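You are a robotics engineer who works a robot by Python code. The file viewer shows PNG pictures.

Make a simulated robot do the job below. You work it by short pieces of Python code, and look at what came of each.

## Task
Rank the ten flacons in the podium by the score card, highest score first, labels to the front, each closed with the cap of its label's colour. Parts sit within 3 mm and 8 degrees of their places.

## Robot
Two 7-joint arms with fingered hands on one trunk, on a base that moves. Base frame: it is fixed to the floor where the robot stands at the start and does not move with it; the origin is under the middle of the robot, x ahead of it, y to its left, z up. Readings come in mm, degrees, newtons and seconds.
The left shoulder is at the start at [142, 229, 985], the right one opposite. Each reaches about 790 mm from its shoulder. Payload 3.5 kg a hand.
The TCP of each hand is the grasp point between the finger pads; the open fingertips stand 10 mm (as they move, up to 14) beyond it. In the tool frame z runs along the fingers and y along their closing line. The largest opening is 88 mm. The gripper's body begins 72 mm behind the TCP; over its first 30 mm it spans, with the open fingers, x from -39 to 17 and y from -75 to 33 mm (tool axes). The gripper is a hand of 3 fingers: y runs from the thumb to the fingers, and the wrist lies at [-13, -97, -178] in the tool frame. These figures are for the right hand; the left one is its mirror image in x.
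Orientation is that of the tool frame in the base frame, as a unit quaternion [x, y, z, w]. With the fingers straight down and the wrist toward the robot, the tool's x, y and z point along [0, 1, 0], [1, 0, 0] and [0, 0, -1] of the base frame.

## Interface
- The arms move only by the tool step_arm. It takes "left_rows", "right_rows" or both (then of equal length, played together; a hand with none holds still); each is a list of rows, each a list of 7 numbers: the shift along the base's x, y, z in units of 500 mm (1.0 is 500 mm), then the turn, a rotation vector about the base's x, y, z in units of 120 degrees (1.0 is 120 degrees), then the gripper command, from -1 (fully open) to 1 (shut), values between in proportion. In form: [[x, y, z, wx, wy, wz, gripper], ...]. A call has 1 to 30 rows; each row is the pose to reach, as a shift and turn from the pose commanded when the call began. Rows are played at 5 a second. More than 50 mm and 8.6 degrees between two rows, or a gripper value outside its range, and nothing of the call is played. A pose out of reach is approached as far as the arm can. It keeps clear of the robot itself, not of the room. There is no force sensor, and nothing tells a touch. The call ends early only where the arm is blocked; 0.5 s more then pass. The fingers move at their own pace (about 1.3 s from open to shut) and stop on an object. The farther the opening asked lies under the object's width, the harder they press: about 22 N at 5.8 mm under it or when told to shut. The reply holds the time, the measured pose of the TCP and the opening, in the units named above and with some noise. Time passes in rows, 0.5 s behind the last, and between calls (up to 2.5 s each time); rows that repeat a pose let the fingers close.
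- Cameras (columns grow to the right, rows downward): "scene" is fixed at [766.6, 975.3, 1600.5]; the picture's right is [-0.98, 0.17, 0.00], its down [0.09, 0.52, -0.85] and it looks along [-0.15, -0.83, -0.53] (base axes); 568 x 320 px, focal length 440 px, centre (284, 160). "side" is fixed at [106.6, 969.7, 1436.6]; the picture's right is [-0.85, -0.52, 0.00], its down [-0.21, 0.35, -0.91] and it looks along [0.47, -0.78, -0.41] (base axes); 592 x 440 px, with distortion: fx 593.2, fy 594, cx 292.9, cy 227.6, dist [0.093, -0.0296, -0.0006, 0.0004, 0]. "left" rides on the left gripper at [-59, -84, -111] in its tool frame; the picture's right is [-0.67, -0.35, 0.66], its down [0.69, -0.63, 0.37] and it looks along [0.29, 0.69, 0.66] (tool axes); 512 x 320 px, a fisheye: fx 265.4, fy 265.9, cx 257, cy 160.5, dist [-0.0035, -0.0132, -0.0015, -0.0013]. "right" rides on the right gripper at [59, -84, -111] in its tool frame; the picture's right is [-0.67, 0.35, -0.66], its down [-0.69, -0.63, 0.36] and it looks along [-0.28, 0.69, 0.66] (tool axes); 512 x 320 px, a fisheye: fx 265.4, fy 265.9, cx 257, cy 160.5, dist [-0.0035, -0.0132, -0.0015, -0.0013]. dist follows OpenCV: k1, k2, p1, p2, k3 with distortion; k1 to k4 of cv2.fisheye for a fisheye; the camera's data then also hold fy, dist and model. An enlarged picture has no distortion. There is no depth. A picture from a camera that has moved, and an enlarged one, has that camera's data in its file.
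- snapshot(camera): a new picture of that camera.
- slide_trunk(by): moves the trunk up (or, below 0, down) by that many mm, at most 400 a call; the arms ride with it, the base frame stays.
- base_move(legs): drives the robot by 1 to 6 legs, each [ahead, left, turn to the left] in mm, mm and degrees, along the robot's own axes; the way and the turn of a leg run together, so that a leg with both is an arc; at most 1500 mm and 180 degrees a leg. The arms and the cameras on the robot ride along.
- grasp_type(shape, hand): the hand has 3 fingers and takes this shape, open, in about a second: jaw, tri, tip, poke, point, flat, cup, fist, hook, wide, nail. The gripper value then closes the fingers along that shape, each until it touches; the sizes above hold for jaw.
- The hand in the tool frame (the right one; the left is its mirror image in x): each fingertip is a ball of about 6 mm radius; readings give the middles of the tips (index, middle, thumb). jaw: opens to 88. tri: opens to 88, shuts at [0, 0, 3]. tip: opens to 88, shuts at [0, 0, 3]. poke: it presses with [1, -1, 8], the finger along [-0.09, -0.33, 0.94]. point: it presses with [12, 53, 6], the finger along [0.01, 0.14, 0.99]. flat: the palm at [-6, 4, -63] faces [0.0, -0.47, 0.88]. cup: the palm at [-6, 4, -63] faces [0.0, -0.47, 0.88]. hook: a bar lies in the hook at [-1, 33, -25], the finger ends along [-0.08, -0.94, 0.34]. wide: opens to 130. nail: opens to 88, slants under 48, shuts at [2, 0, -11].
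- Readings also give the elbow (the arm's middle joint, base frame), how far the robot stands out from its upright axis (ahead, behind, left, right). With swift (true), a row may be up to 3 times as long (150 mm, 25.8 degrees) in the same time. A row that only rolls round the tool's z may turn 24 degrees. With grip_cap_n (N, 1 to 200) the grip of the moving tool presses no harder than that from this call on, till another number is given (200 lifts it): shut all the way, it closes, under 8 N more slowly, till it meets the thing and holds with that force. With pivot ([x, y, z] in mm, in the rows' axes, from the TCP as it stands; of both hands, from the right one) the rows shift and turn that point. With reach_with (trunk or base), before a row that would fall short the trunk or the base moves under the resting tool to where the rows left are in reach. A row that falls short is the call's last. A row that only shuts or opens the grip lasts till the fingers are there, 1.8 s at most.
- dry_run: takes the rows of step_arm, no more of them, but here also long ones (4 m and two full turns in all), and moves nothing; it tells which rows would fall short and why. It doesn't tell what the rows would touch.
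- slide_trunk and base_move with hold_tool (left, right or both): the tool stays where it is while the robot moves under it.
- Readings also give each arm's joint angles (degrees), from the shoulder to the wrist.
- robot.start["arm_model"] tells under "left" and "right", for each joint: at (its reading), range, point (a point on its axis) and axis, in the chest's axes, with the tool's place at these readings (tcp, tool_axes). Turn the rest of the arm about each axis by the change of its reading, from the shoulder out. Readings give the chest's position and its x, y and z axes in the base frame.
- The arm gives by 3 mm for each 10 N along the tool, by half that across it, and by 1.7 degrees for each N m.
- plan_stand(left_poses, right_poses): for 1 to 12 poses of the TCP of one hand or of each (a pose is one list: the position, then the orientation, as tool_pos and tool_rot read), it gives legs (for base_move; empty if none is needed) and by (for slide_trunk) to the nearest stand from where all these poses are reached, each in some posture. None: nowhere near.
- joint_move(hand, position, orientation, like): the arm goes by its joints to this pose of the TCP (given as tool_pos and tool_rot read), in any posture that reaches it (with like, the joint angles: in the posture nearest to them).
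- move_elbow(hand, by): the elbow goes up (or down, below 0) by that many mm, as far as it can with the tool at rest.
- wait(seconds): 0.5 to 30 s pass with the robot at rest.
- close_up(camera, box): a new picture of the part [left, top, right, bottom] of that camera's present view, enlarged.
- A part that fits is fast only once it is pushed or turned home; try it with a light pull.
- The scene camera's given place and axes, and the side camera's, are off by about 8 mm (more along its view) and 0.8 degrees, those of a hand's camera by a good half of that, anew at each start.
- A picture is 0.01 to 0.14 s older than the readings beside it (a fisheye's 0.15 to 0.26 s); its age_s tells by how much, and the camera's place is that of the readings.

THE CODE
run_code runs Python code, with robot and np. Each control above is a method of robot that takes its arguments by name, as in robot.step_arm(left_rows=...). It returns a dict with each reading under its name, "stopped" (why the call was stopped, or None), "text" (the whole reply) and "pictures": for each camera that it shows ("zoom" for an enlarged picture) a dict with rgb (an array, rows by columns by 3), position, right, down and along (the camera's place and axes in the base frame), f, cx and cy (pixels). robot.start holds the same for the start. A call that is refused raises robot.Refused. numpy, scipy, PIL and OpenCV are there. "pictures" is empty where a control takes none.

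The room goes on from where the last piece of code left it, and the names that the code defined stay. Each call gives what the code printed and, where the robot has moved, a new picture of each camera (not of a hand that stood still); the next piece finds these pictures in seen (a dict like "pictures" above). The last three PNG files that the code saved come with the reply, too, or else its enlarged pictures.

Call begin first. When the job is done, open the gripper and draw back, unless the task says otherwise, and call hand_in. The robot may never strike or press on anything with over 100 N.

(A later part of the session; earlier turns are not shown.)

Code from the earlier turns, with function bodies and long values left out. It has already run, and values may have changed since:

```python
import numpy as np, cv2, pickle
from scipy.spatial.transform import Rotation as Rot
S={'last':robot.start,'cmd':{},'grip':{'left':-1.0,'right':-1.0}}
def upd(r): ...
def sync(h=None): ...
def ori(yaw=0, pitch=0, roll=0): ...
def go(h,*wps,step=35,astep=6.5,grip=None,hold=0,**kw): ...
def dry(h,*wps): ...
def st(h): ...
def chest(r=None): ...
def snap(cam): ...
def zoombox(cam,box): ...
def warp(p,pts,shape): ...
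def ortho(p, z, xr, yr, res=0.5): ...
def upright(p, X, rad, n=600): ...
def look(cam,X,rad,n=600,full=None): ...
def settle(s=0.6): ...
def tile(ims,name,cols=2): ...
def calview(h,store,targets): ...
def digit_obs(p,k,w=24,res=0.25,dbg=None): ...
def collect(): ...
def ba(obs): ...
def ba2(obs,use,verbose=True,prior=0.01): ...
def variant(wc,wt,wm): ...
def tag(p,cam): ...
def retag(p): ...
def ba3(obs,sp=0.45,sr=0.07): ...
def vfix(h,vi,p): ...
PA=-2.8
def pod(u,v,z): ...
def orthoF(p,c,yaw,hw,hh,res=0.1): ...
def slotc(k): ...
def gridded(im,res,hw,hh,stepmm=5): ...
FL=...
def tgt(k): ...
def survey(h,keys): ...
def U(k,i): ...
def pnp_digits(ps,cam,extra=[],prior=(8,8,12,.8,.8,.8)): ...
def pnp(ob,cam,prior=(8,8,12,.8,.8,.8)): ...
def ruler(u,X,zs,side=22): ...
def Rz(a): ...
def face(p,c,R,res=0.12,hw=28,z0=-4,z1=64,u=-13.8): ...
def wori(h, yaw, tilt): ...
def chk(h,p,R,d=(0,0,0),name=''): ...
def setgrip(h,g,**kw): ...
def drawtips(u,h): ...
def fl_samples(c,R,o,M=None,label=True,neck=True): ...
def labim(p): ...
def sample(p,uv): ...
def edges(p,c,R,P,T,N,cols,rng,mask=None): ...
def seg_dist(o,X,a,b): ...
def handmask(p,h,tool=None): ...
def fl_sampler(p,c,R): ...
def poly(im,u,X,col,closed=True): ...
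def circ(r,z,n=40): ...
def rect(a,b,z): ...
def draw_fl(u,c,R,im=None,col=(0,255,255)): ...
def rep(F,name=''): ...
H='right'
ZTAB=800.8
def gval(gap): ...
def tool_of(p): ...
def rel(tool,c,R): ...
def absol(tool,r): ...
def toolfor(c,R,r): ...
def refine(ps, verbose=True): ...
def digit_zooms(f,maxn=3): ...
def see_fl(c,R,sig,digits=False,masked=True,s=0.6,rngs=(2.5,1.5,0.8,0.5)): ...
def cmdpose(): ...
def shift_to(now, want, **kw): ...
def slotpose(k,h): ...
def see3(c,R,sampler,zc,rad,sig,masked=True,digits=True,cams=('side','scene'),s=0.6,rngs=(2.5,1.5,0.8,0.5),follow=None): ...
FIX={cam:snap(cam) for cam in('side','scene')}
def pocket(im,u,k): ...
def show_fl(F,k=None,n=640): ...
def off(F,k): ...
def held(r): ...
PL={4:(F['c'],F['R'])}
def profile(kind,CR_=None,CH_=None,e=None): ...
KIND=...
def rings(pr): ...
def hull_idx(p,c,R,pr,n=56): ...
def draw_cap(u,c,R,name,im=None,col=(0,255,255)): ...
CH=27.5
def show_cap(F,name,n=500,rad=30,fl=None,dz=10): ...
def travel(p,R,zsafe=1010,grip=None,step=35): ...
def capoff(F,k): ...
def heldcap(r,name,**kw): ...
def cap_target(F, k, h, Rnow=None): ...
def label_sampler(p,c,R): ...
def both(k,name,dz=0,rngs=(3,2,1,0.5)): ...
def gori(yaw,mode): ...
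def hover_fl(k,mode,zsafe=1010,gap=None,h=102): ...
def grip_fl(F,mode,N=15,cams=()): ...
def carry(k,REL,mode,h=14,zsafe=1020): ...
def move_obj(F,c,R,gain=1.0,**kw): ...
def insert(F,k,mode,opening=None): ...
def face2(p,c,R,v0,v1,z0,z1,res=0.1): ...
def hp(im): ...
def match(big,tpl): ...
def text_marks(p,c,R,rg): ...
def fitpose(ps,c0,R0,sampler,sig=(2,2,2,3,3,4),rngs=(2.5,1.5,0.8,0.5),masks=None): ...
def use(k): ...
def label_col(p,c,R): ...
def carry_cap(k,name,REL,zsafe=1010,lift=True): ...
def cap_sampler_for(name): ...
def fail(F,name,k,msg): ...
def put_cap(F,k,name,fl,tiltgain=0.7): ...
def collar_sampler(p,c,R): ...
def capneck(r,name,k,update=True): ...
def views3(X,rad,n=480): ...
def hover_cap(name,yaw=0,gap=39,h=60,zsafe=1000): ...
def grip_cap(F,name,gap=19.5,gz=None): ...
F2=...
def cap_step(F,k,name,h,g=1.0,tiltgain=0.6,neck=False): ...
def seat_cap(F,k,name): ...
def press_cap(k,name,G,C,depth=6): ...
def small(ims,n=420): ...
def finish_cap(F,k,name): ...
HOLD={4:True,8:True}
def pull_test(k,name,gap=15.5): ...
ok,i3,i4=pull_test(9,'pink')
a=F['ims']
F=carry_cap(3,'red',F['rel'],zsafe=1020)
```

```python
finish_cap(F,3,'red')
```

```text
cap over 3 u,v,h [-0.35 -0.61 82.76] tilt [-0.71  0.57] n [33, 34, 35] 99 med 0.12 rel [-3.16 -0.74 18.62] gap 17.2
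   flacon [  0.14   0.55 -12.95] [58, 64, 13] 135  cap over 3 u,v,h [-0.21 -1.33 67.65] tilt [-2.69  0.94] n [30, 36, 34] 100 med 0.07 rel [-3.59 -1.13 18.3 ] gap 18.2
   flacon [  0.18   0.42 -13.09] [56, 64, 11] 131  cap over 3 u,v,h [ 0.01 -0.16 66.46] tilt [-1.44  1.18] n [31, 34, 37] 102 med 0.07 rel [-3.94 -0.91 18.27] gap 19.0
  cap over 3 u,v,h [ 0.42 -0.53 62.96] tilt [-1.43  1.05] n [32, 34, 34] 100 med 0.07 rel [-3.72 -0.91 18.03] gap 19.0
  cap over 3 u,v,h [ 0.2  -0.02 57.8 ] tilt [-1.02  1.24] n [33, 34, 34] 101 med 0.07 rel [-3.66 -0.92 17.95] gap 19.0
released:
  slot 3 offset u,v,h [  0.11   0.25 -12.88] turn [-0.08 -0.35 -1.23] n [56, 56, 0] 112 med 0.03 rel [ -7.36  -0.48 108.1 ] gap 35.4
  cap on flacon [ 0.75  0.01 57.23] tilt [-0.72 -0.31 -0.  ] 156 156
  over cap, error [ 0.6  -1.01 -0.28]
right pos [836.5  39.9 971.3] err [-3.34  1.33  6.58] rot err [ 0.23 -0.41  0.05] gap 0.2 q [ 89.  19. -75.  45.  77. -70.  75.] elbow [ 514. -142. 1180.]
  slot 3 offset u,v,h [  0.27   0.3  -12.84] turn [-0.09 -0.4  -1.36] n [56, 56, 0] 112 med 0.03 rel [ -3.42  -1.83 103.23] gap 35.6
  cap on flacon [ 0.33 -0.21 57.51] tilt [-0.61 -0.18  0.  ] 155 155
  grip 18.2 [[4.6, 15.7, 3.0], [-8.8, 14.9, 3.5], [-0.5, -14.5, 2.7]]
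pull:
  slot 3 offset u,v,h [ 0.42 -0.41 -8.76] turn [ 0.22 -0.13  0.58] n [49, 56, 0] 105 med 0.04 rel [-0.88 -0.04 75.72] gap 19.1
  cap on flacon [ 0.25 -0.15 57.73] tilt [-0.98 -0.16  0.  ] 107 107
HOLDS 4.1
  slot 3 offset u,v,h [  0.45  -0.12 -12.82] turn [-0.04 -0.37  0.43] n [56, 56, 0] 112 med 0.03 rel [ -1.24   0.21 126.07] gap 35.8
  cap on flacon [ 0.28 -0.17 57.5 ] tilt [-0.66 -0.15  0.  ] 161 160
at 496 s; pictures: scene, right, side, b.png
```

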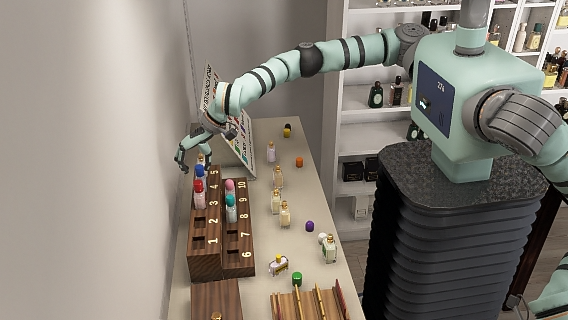

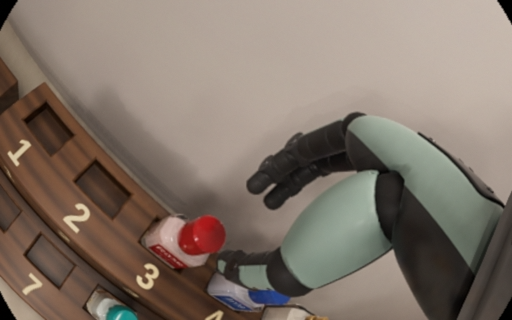

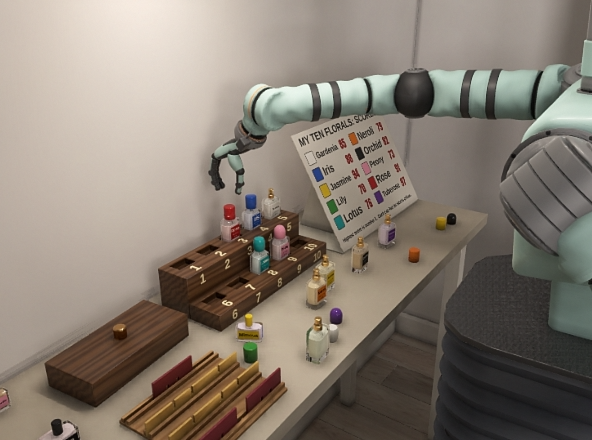

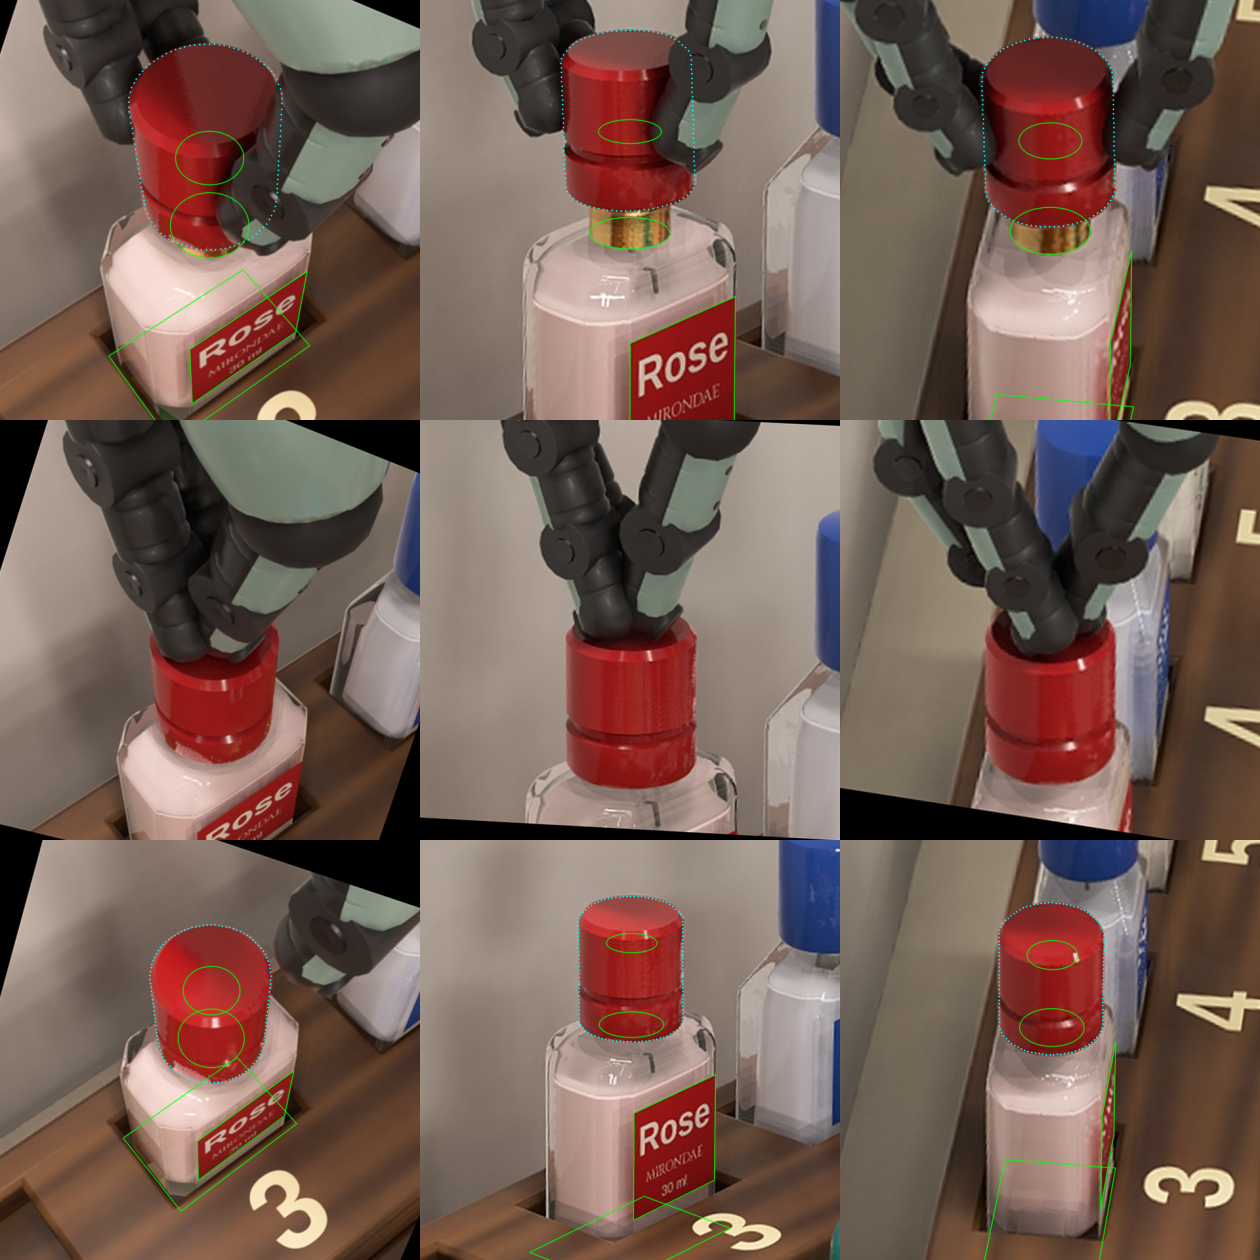

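```python
use('gar'); F=hover_cap('white',yaw=0,zsafe=1020); st(H)
F=grip_cap(F,'white',gap=16.5); a=F['ims']
F=carry_cap(5,'white',F['rel'],zsafe=1020); tile(small(a)+[np.zeros((420,420,3))]+small(show_cap(F,'white',640,40,PL[5],0)),'a.png',3)
```

```text
white hover rel [-1.53 -0.07 59.75] c [529.92 146.57 800.84] [36] 30
right pos [529.6 147.7 861.4] err [-0.58  0.83  0.6 ] rot err [-0.08 -0.24  0.  ] gap 38.9 q [  87.   12.  -99.  104.   72. -103.  153.] elbow [ 507. -120. 1156.]
 low rel [-0.8  -0.06 17.42] [60] 55
 held rel [-1.21 -0.18 18.06] tilt [ 0.04 -0.64 -0.  ] [43] 41 gap 19.7 [[5.2, 15.3, 3.2], [-8.6, 14.9, 2.5], [-0.4, -16.3, 1.9]]
  cap over 5 u,v,h [ 1.12 -0.38 90.91] tilt [0.4 0.6] n [38, 10, 37] 77 med 0.09 rel [-1.51  0.19 17.95] gap 20.1
right pos [ 831.4 -110.1  986.2] err [-0.14 -0.03  0.02] rot err [-0.32  0.17  0.05] gap 20.1 q [ 82.  43. -73.  66.  79. -70.  70.] elbow [ 495. -275. 1192.]
at 513 s; pictures: scene, right, side, a.png
```

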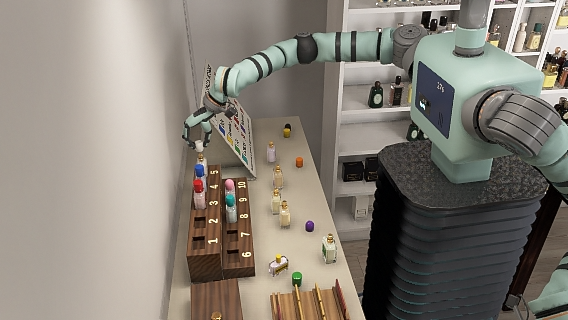

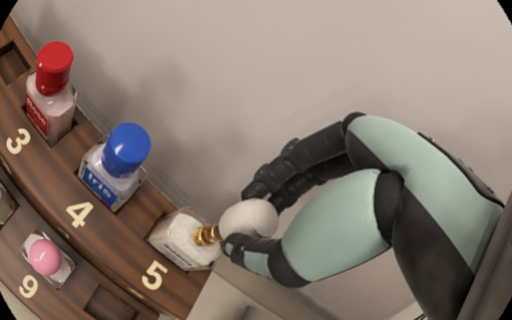

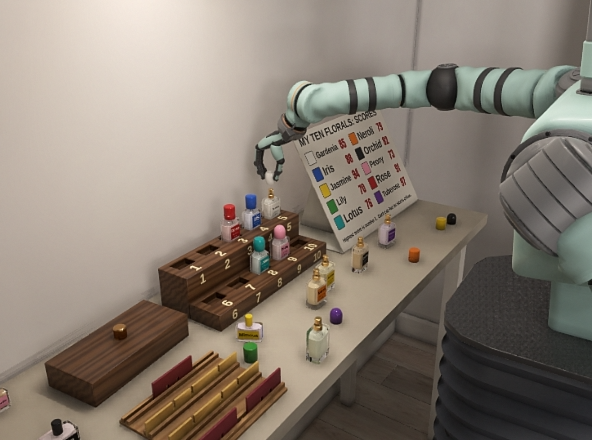

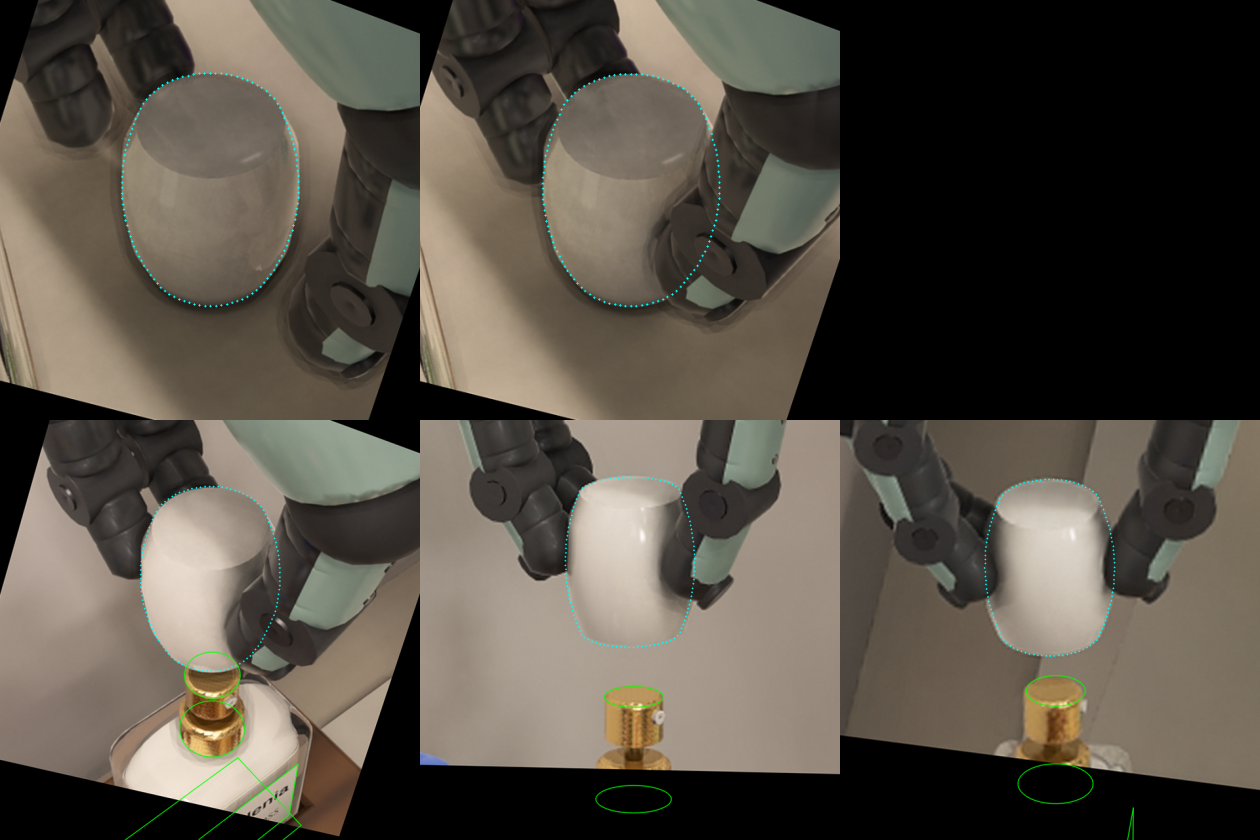

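```python
finish_cap(F,5,'white')
```

```text
cap over 5 u,v,h [-0.69 -1.14 80.72] tilt [-2.36  0.28] n [40, 16, 34] 79 med 0.09 rel [-2.28  0.08 18.13] gap 19.7
  cap over 5 u,v,h [ 0.04 -0.23 82.68] tilt [-1.53  0.22] n [36, 18, 38] 84 med 0.09 rel [-2.34 -0.02 18.09] gap 19.7
   flacon [ -0.5   -0.22 -12.71] [59, 67, 11] 134  cap over 5 u,v,h [ 0.02  0.87 67.03] tilt [-1.81  0.37] n [33, 17, 24] 70 med 0.07 rel [-2.49 -0.19 18.  ] gap 19.7
   flacon [ -0.41  -0.29 -12.81] [61, 67, 11] 139  cap over 5 u,v,h [-0.17 -0.49 66.45] tilt [-1.76  0.58] n [35, 20, 27] 82 med 0.08 rel [-2.5  -0.23 17.93] gap 19.7
  cap over 5 u,v,h [ 0.14  0.5  62.08] tilt [-0.49 -0.12] n [33, 17, 27] 60 med 0.12 rel [-2.31  0.04 17.72] gap 19.7
  cap over 5 u,v,h [ 0.66 -0.06 57.87] tilt [0.29 0.98] n [26, 16, 21] 51 med 0.14 rel [-2.78  0.09 18.18] gap 19.4
released:
  slot 5 offset u,v,h [ -0.42  -0.19 -12.55] turn [-0.23 -0.24  0.2 ] n [54, 54, 0] 108 med 0.02 rel [ -4.71  -1.18 108.17] gap 36.7
  cap on flacon [ 0.76 -0.32 56.26] tilt [0.55 0.52 0.  ] 83 75
  over cap, error [ 0.71  0.3  -0.08]
right pos [ 831.9 -110.   971.8] err [ 0.1  -0.31  6.72] rot err [ 0.07 -0.41 -0.12] gap 0.0 q [ 80.  42. -72.  65.  77. -68.  70.] elbow [ 496. -272. 1179.]
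  slot 5 offset u,v,h [ -0.36  -0.22 -12.51] turn [-0.4  -0.34  0.19] n [54, 54, 0] 105 med 0.02 rel [ -1.15  -1.1  102.98] gap 37.5
  cap on flacon [ 0.24 -0.17 56.62] tilt [0.49 0.73 0.  ] 86 75
  grip 19.5 [[4.5, 15.2, 3.0], [-8.4, 15.9, 2.9], [0.3, -15.8, 1.5]]
pull:
  slot 5 offset u,v,h [ 0.21 -0.62 -9.66] turn [-0.28 -0.45  2.55] n [54, 54, 0] 108 med 0.04 rel [-1.47 -0.43 76.06] gap 18.9
  cap on flacon [ 0.19 -0.24 56.7 ] tilt [-0.41  0.29  0.  ] 45 44
HOLDS 2.8
  slot 5 offset u,v,h [ -0.07  -0.15 -12.19] turn [-0.58 -0.53  2.44] n [0, 54, 0] 54 med 0.02 rel [ -1.01   0.82 122.74] gap 37.1
  cap on flacon [ 0.66 -0.83 56.37] tilt [ 0.91  0.9  -0.  ] 83 73
at 546 s; pictures: scene, right, side, b.png
```

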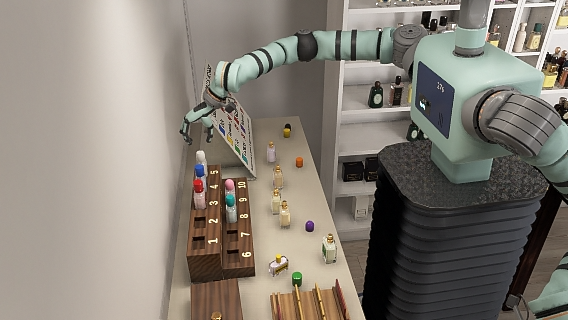

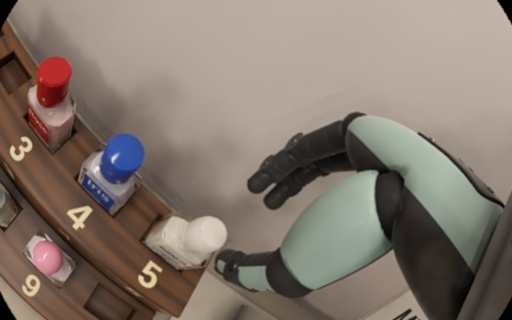

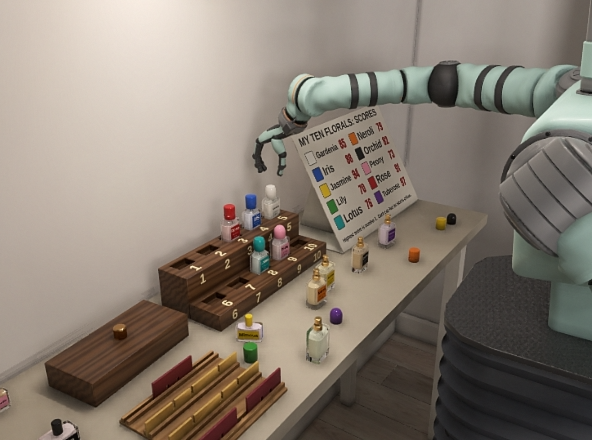

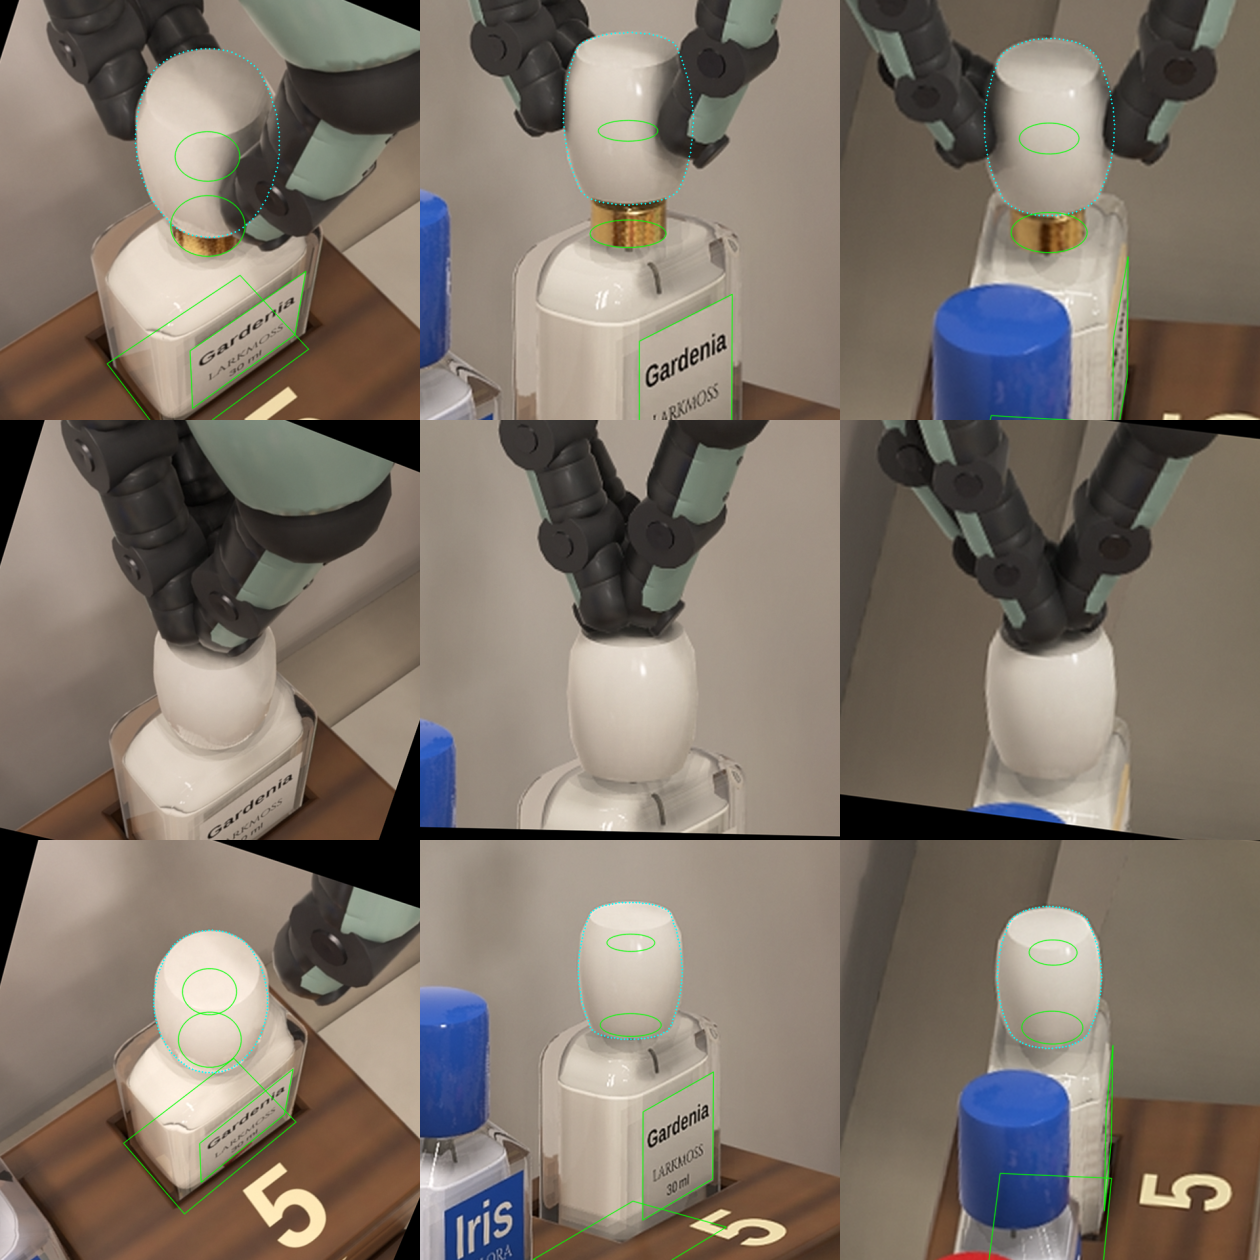

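```python
use('lily'); print(FL['lily'])
F=hover_fl('lily',('d',180),zsafe=1030); tile(show_fl(F)+[look('side',F['c']+[0,0,70],110,640,FIX['side'])],'a.png')
p,tR=cmdpose(); print(dry(H,(p+[0,0,-66],tR),(p+[0,0,20],tR),([525,60,930],ori(60)),([525,-50,930],ori(97)),([525,-50,838],ori(97)))[:300])
```

```text
[np.float64(526.9031319347071), np.float64(202.97010615119615), np.float64(-177.84047484581149)]
lily c [527.26 203.07 800.97] yaw/tilt [-177.68   -0.     -0.01] x [-0.36 -0.08  0.17 -0.01 -0.    0.16] n 34 34 med 0.04
 hover rel [ -1.5    2.24 101.99]
right pos [525.1 204.  902.5] err [-1.77  0.03 -0.3 ] rot err [ 0.24  0.25 -0.21] gap 44.2 q [  94.    6.  -95.   97.   80. -102.  149.] elbow [ 499.  -71. 1188.]
every row is in reach
right fingertips at the last pose, as now bent (base frame): [[517.0, -23.0, 834.0], [531.0, -21.0, 835.0], [529.0, -79.0, 836.0]]
at 552 s; pictures: scene, right, side, a.png
```

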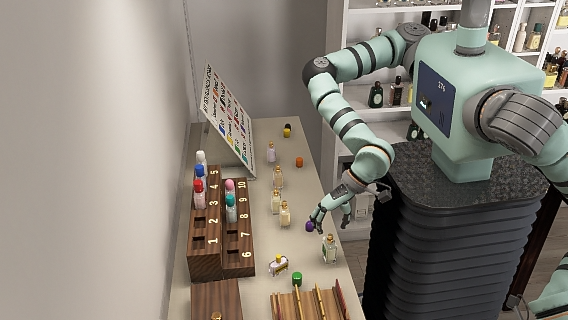

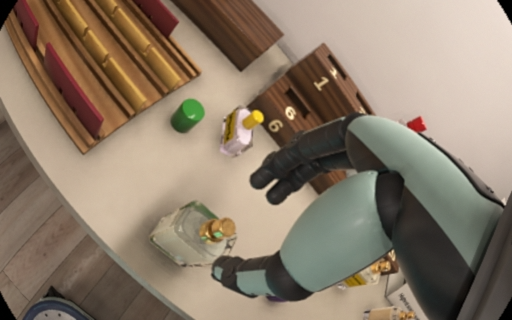

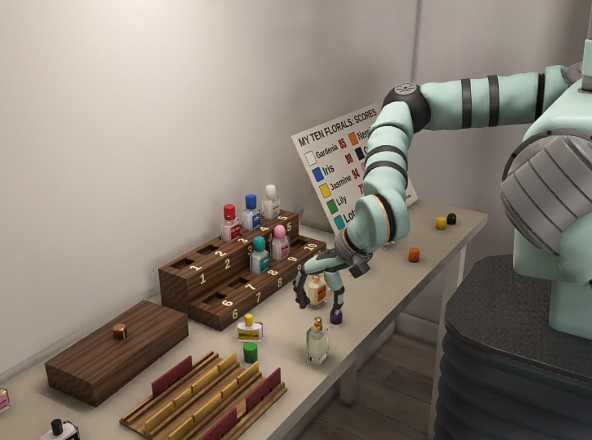

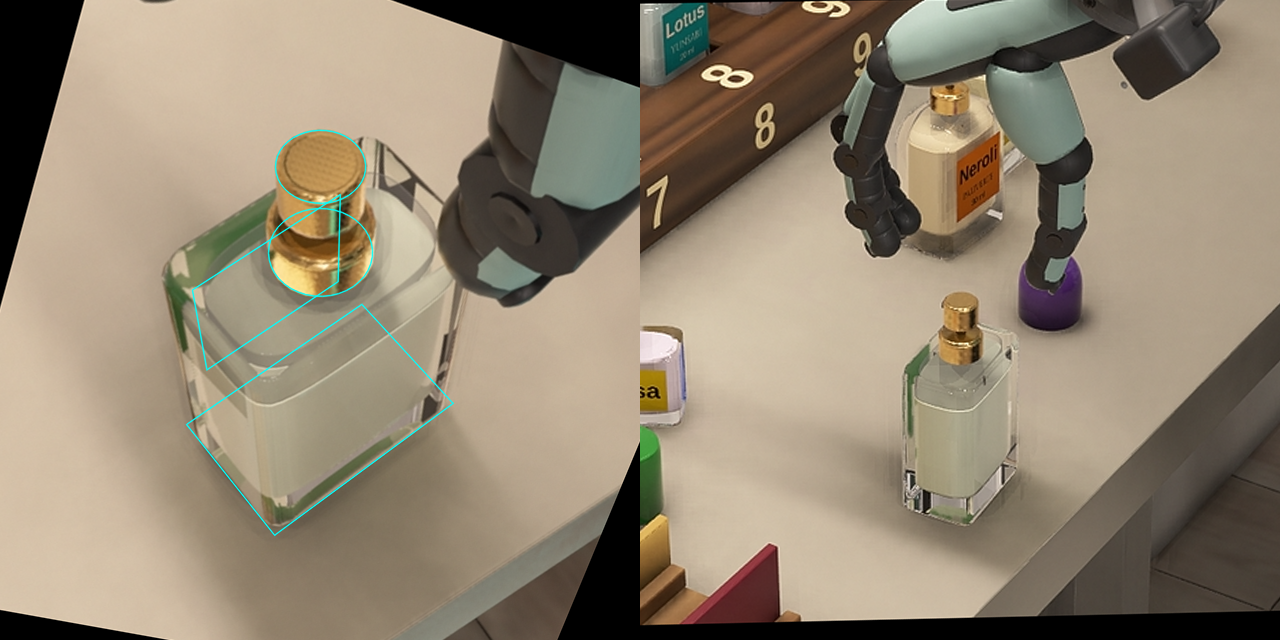

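```python
F=grip_fl(F,'d',cams=('scene',)); REL=F['rel']; print(np.degrees((REL[1]*(ori(0).inv()*Rz(180)).inv()).as_rotvec()))
REL=(np.array([-1,-1,37.3]),ori(0).inv()*Rz(180))
p,tR=cmdpose(); go(H,(p+[0,0,18],tR,6),(p+[0,0,95],tR,20))
go(H,([525,60,935],ori(60)),([530,-45,935],ori(97)),([530,-45,847],ori(97),12))
F=see3(None,None,fl_sampler,40,46,(1.5,1.5,1.5,2,2,2),follow=REL,digits=False); rep(F,'lily'); print(F['rel'][0],F['per']); tile(show_fl(F),'a.png',3); st(H)
```

```text
low rel [-1.41 -0.49 37.1 ] [21] 21
 held c [526.48 202.81 801.57] yaw/tilt [-175.11   -0.04    0.22] x [ 1.09 -0.09  0.3   0.23 -0.03  2.56] n 59 58 med 0.04
 held rel [-1.23 -1.65 36.82] gap 20.3 [[5.8, 14.5, 4.4], [-9.3, 15.6, 3.2], [-0.1, -18.1, 2.0]]
[-0.15 -0.4  -2.99]
lily c [531.42 -46.91 809.91] yaw/tilt [-83.83  -1.11   0.47] x [ 1.26 -0.19 -0.31  0.51 -1.13 -0.7 ] n 109 97 med 0.07
[-0.81 -2.26 37.61] [18, 51, 40]
right pos [530.  -44.6 848.1] err [0.  0.4 1.1] rot err [ 0.  0. -0.] gap 19.8 q [  80.   58. -104.  109.  121.  -30.  -47.] elbow [ 454. -350. 1197.]
at 565 s; pictures: scene, right, side, a.png
```

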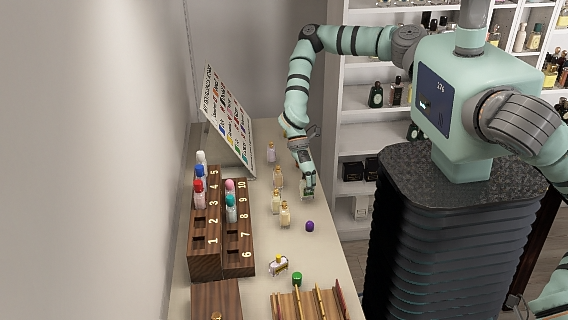

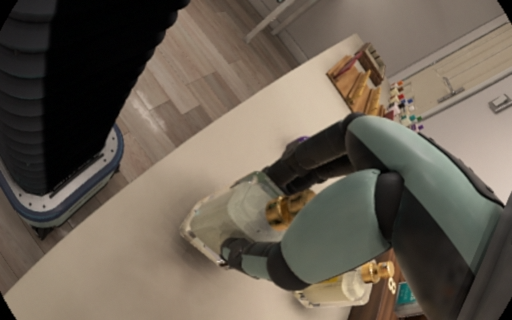

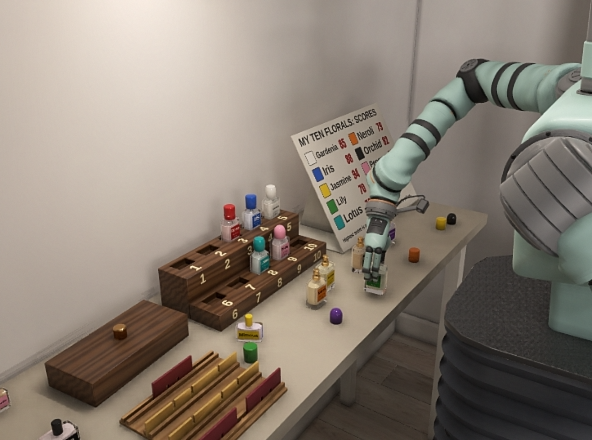

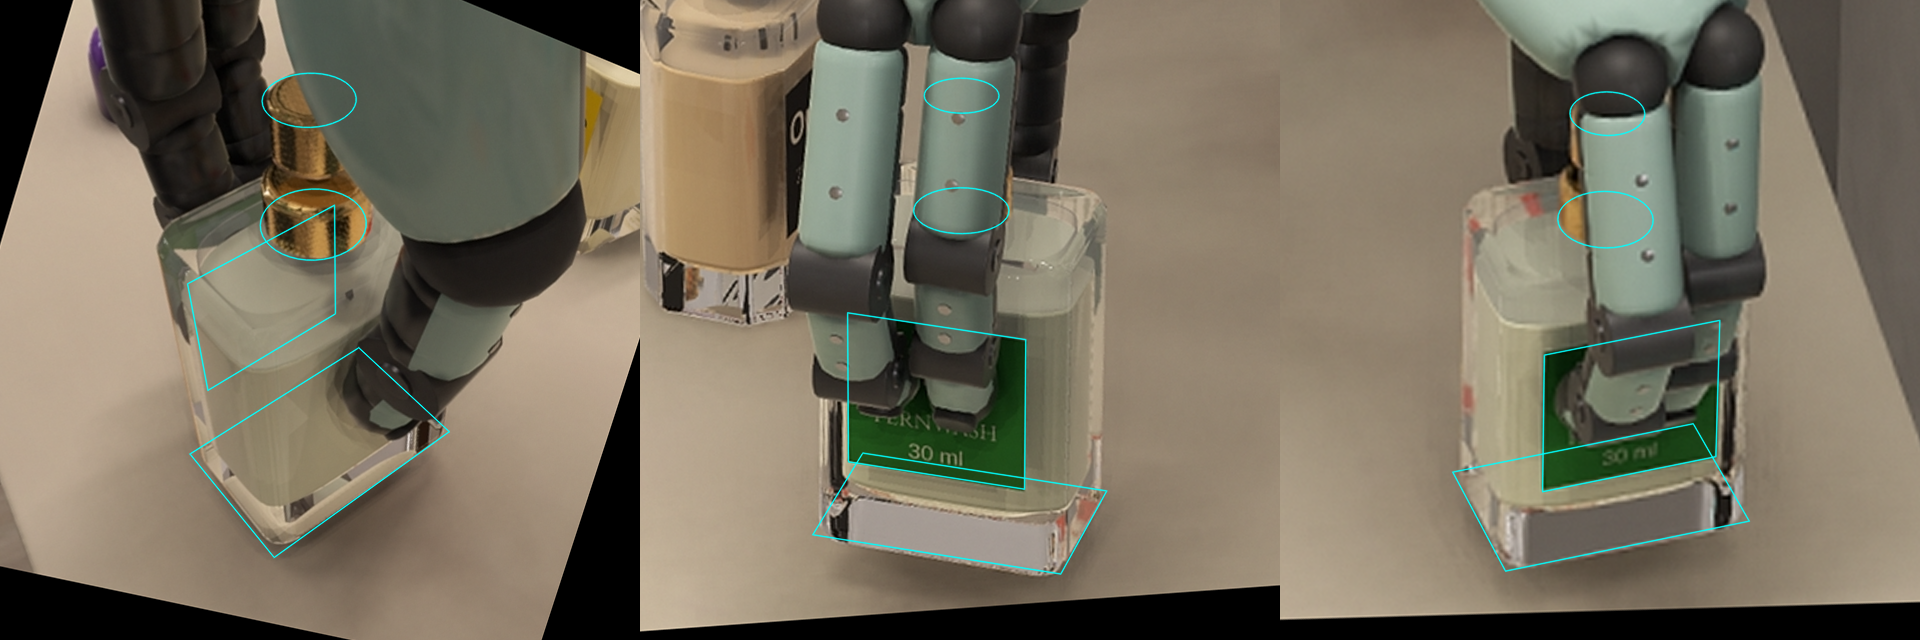

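```python
p,tR=cmdpose(); go(H,(p+[0,0,-10.2],tR,2.5),hold=1); setgrip(H,gval(44)); p,tR=cmdpose(); go(H,(p+[0,0,25],tR,8),(p+[0,0,75],tR,20))
F=see3(np.r_[F['c'][:2],ZTAB],Rz(-83.8),fl_sampler,40,46,(1.5,1.5,.7,1,1,2),digits=False); rep(F,'lily'); a=show_fl(F)
FL['lily']=[F['c'][0],F['c'][1],F['R'].as_euler('ZYX',degrees=True)[0]]
F=hover_fl('lily','w',zsafe=915,gap=56); tile(small(a+show_fl(F),480),'a.png',4)
```

```text
lily c [531.97 -46.93 800.88] yaw/tilt [-78.99   0.23   0.17] x [0.08 0.54 0.08 0.16 0.24 4.81] n 191 185 med 0.04
lily c [532.14 -47.29 801.1 ] yaw/tilt [-79.39   0.03   0.02] x [ 0.39  0.11  0.3   0.02  0.03 -0.4 ] n 87 87 med 0.03
 hover rel [ -1.7    0.12 102.19]
right pos [531.9 -46.2 903. ] err [ 0.32 -1.23  0.2 ] rot err [0.07 0.09 0.02] gap 56.0 q [ 75.  58. -91. 137.  55. -91. 124.] elbow [ 454. -349. 1170.]
at 575 s; pictures: scene, right, side, a.png
```

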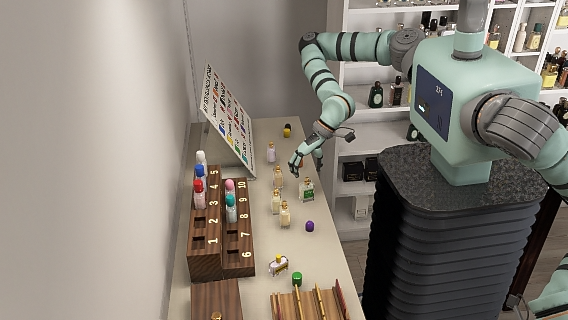

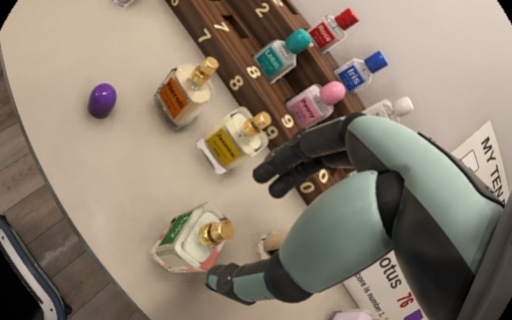

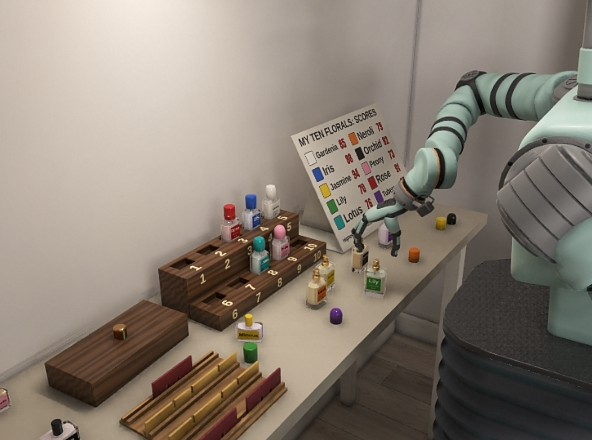

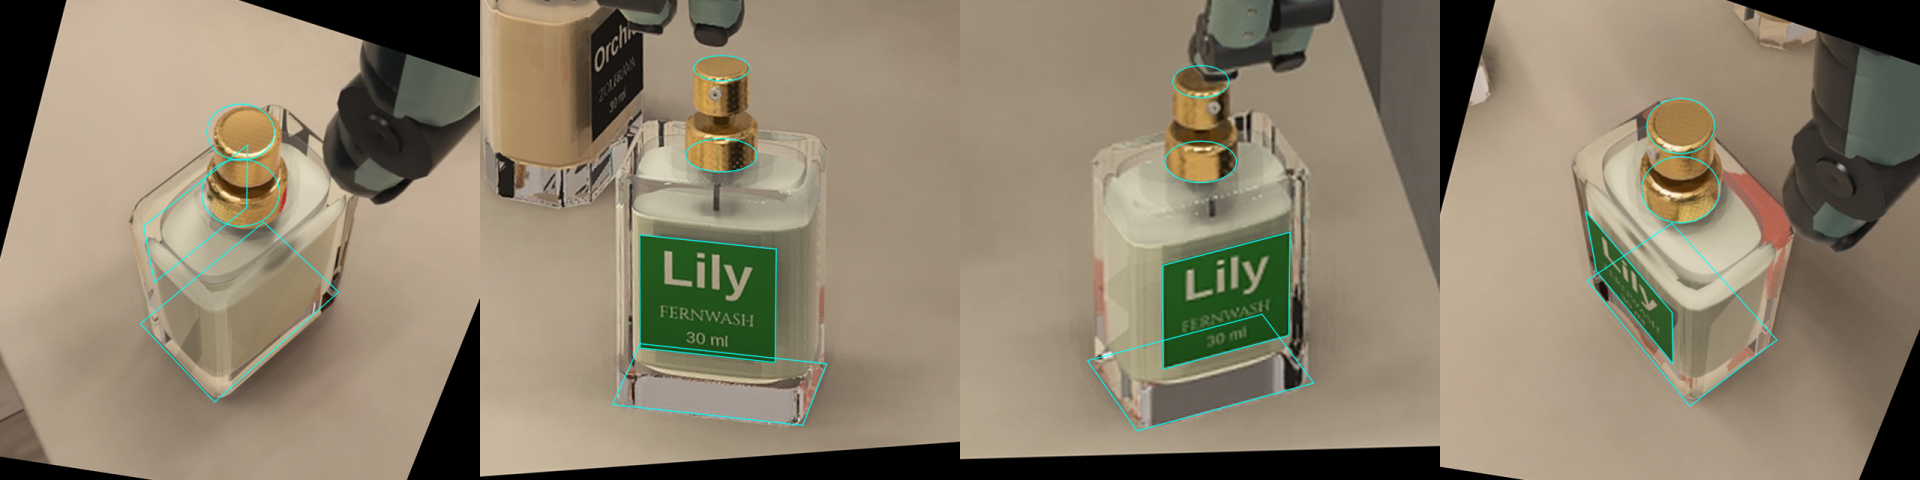

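```python
F=grip_fl(F,'w'); REL=F['rel']
p,tR=cmdpose(); go(H,(p+[0,0,12],tR,5),(p+[0,0,25],tR,10))
print(dry(H,([533,-40,863],ori(55)),([533,-35,863],ori(100)))[:100])
go(H,([533,-40,863],ori(55)),([533,-35,863],ori(100)),([533,-35,847],ori(100),8))
F=see3(None,None,fl_sampler,40,46,(1.5,1.5,1.5,2,2,2),follow=REL,digits=False); rep(F,'lily'); print(F['rel'][0],F['per']); a=show_fl(F)
assert 4<F['c'][2]-ZTAB<14
p,tR=cmdpose(); go(H,(p+[0,0,ZTAB-1-F['c'][2]],tR,2.5),hold=1); setgrip(H,gval(56)); p,tR=cmdpose(); go(H,(p+[0,0,25],tR,8),(p+[0,0,75],tR,20))
F=see3(np.r_[F['c'][:2],ZTAB],Rz(F['R'].as_euler('ZYX',degrees=True)[0]),fl_sampler,40,46,(1.5,1.5,.7,1,1,3),digits=False); rep(F,'lily')
FL['lily']=[F['c'][0],F['c'][1],F['R'].as_euler('ZYX',degrees=True)[0]]; tile(small(a+show_fl(F)),'a.png',3)
c1,C1=chest(); print(c1)
for dy in (-150,-200,-230):
    print(dy)
    for p,R in [(slotc(10)+[-2,0,24],ori(PA-90)),(slotc(10)+[-2,0,120],ori(PA-90)),(np.r_[FL['lily'][:2],838],ori(FL['lily'][2]-90)),([623,271,820],ori(-40)),([700,-60,1000],ori(-90))]: chk('left',p,R,(0,dy,0))
```

```text
low rel [-2.9  -0.26 37.29] [75] 75
 held c [532.26 -47.38 800.74] yaw/tilt [-80.05   0.03   0.03] x [ 0.62  0.48 -0.22  0.01  0.01 -0.75] n 75 74 med 0.03
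 held rel [-2.22 -0.59 37.48] gap 34.6 [[4.6, 24.4, 4.3], [-9.9, 23.9, 3.3], [0.1, -25.5, 2.7]]
every row is in reach
right fingertips at the last pose, as now bent (base frame): [[525.0, -12.0, 8
lily c [535.32 -37.1  808.48] yaw/tilt [ 9.65  1.15 -0.73] x [-0.5  -0.88 -0.2  -0.86  1.06  1.12] n 154 121 med 0.09
[-1.71 -1.46 37.69] [74, 71, 9]
lily c [536.69 -38.43 799.99] yaw/tilt [ 9.52 -0.26 -1.17] x [ 1.13 -1.54 -0.81 -1.17 -0.25 -0.13] n 173 138 med 0.1
[ 155.4   70.7 1189.9]
-150
 left [ 752. -107.  861.] [ 82.   3. -70.  11. 140. -76. -62.] err 10.6 margin 9 [ 491.   72. 1119.]
 left [ 752. -107.  957.] [ 82.   5. -23.  24. 100. -96. -42.] err 0.0 margin 22 [ 501.   90. 1140.]
 left [537. -38. 838.] [ 45.  42. -57. 110.  83. -66.   3.] err 0.0 margin 34 [ 402.  315. 1020.]
 left [623 271 820] [ 20.  63. -27.  93.  94. -55. -12.] err 0.0 margin 51 [ 285.  418. 1052.]
 left [ 700  -60 1000] [ 70.  25. -37.  69. 114. -99. -14.] err 0.0 margin 48 [ 494.  206. 1101.]
-200
 left [ 752. -107.  861.] [ 80.   7. -54.  12. 128. -83. -63.] err 2.0 margin 10 [ 496.   47. 1117.]
 left [ 752. -107.  957.] [  75.   13.  -25.   38.  105. -102.  -36.] err 0.0 margin 36 [ 501.   89. 1114.]
 left [537. -38. 838.] [ 41.  49. -53. 112.  88. -65.  -5.] err 0.0 margin 32 [ 377.  300. 1030.]
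 left [623 271 820] [ 17.  61. -18.  86. 101. -62. -22.] err 0.0 margin 58 [ 274.  366. 1043.]
 left [ 700  -60 1000] [ 68.  33. -38.  72. 119. -99. -17.] err 0.0 margin 45 [ 485.  196. 1105.]
-230
 left [ 752. -107.  861.] [ 72.   8. -16.  21.  93. -93. -56.] err 0.0 margin 19 [ 493.   45. 1095.]
 left [ 752. -107.  957.] [  73.   16.  -24.   42.  107. -105.  -35.] err 0.0 margin 39 [ 499.   81. 1105.]
 left [537. -38. 838.] [ 37.  53. -50. 113.  91. -65. -10.] err 0.0 margin 31 [ 361.  288. 1035.]
 left [623 271 820] [ 17.  62. -16.  81. 106. -64. -28.] err 0.0 margin 58 [ 274.  338. 1046.]
 left [ 700  -60 1000] [  66.   36.  -36.   74.  122. -101.  -18.] err 0.0 margin 42 [ 478.  185. 1104.]
at 592 s; pictures: scene, right, side, a.png
```

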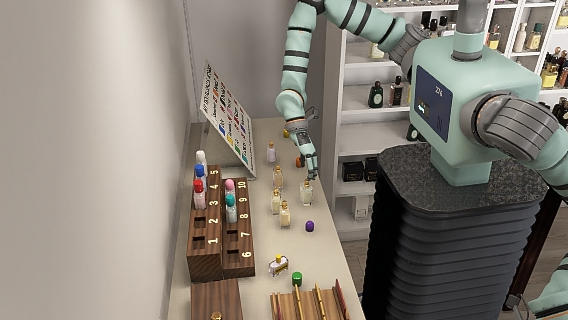

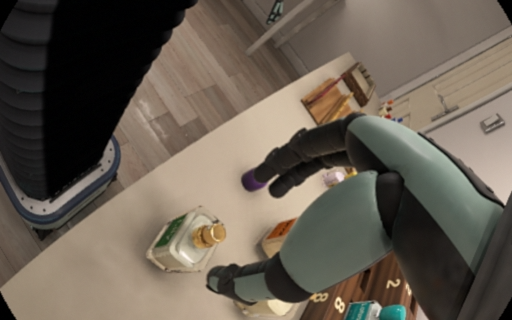

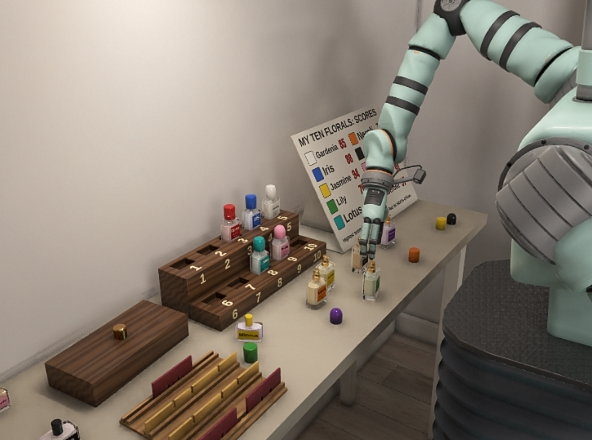

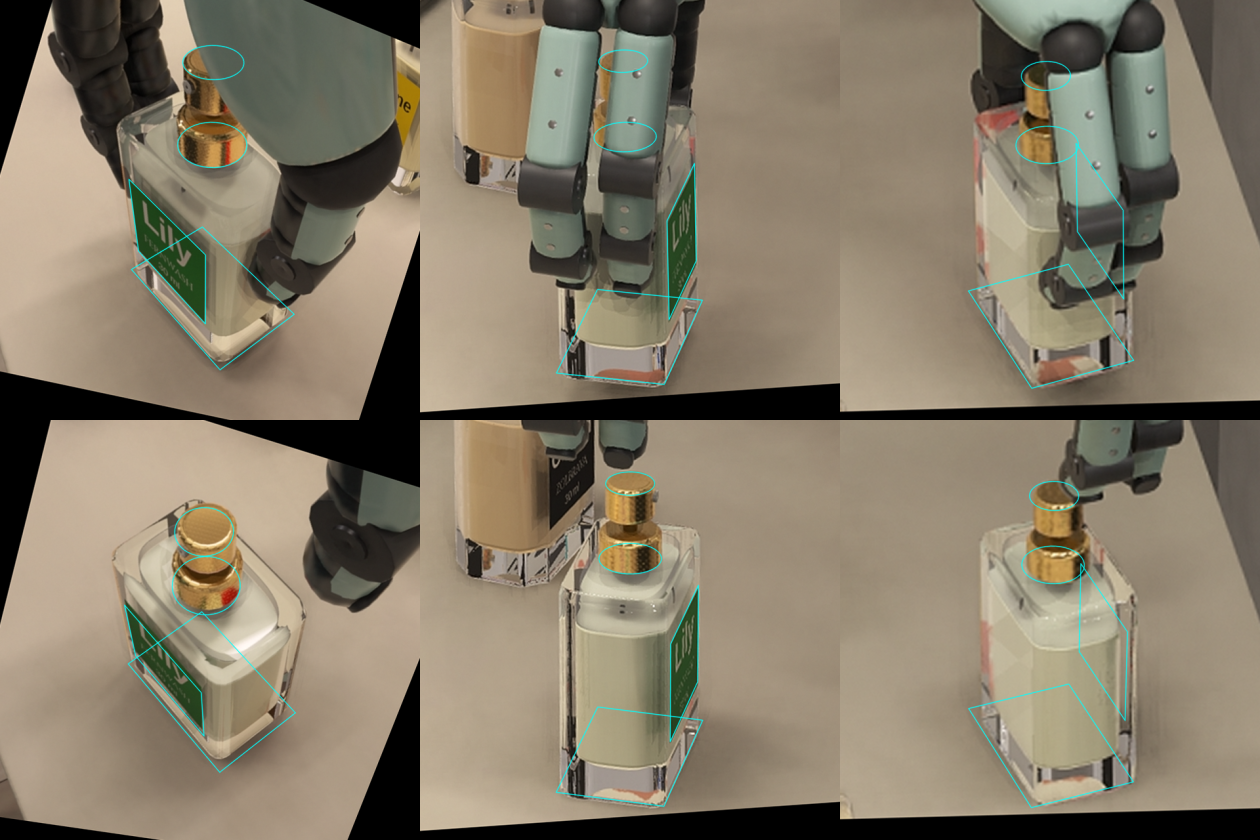

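```python
p,tR=cmdpose(); go(H,(np.r_[p[:2],1000],tR,25),([560,-130,1030],ori(20)))
r=upd(robot.base_move(legs=[[8,162,0]])); settle(2); sync(); print(S['last']['robot x, y, heading'],S['last']['stands out'],chest()[0]); st(H); st('left')
c1,C1=chest()
for p,R in [(slotc(1)+[0,0,25],ori(PA)),(slotc(1)+[0,0,140],ori(PA)),(slotc(6)+[0,0,24],ori(PA+90)),(slotc(6)+[0,0,170],ori(PA+90)),([524,-437,819],ori(0)),([512,-484,816],ori(0)),([512,-484,816],ori(-40)),([512,-484,900],ori(-40)),([605,-277,838],ori(-10)),([606,-127,838],ori(90)),([517,-231,818],ori(30))]: chk('right',p,R)
```

```text
DEVIATION right pos [ 557.8 -124.7 1029.1] want [ 560. -130. 1030.] ang 5.3
t: 596.9
left_tool_pos: [269.4, 550.0, 742.1]
left_tool_rot: [0.573, 0.819, 0.001, 0.0]
left_finger_gap: 87.7
left_shape: jaw
left_fingertips: [[-4.5, 48.9, 1.7], [8.8, 50.0, 3.4], [-0.4, -50.0, 0.9]]
left_joint angles: [-47.2, 11.5, 30.1, 117.5, 62.4, -50.0, -7.6]
left_elbow: [-43.5, 359.1, 1001.8]
right_tool_pos: [557.8, -124.7, 1029.1]
right_tool_rot: [0.535, 0.845, 0.001, -0.002]
right_finger_gap: 56.6
right_shape: jaw
right_fingertips: [[4.8, 34.4, 4.0], [-8.8, 34.1, 3.2], [-0.9, -34.9, 3.2]]
right_joint angles: [34.5, 51.4, -12.0, 136.7, -163.8, 118.6, 172.8]
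right_elbow: [357.8, -382.3, 1043.1]
right hand out of reach, approached as far as the arm can: row 17 (row 17: joint 5, 7 at its end (1 is at the shoulder); short by 6.0 mm and 6.0 degrees)
right joints allow a turn about the tool's z of: [0.0, -360.0]
trunk travel left (down, up): [-268.0, 186.0]
robot x, y, heading: [152.4, 72.9, -0.1]
stands out: [462.0, 273.0, 517.0, 527.0]
chest position: [154.3, 70.7, 1193.8]
chest axes: [[0.9957, 0.0025, -0.0927], [-0.0025, 1.0, -0.0001], [0.0927, 0.0004, 0.9957]]
Traceback (most recent call last):
  File "code75", line 2, in <module>
    p,tR=cmdpose(); go(H,(np.r_[p[:2],1000],tR,25),([560,-130,1030],ori(20)))
                    ~~^^^^^^^^^^^^^^^^^^^^^^^^^^^^^^^^^^^^^^^^^^^^^^^^^^^^^^^
RuntimeError: move fell short
at 597 s; pictures: scene, right, side
```

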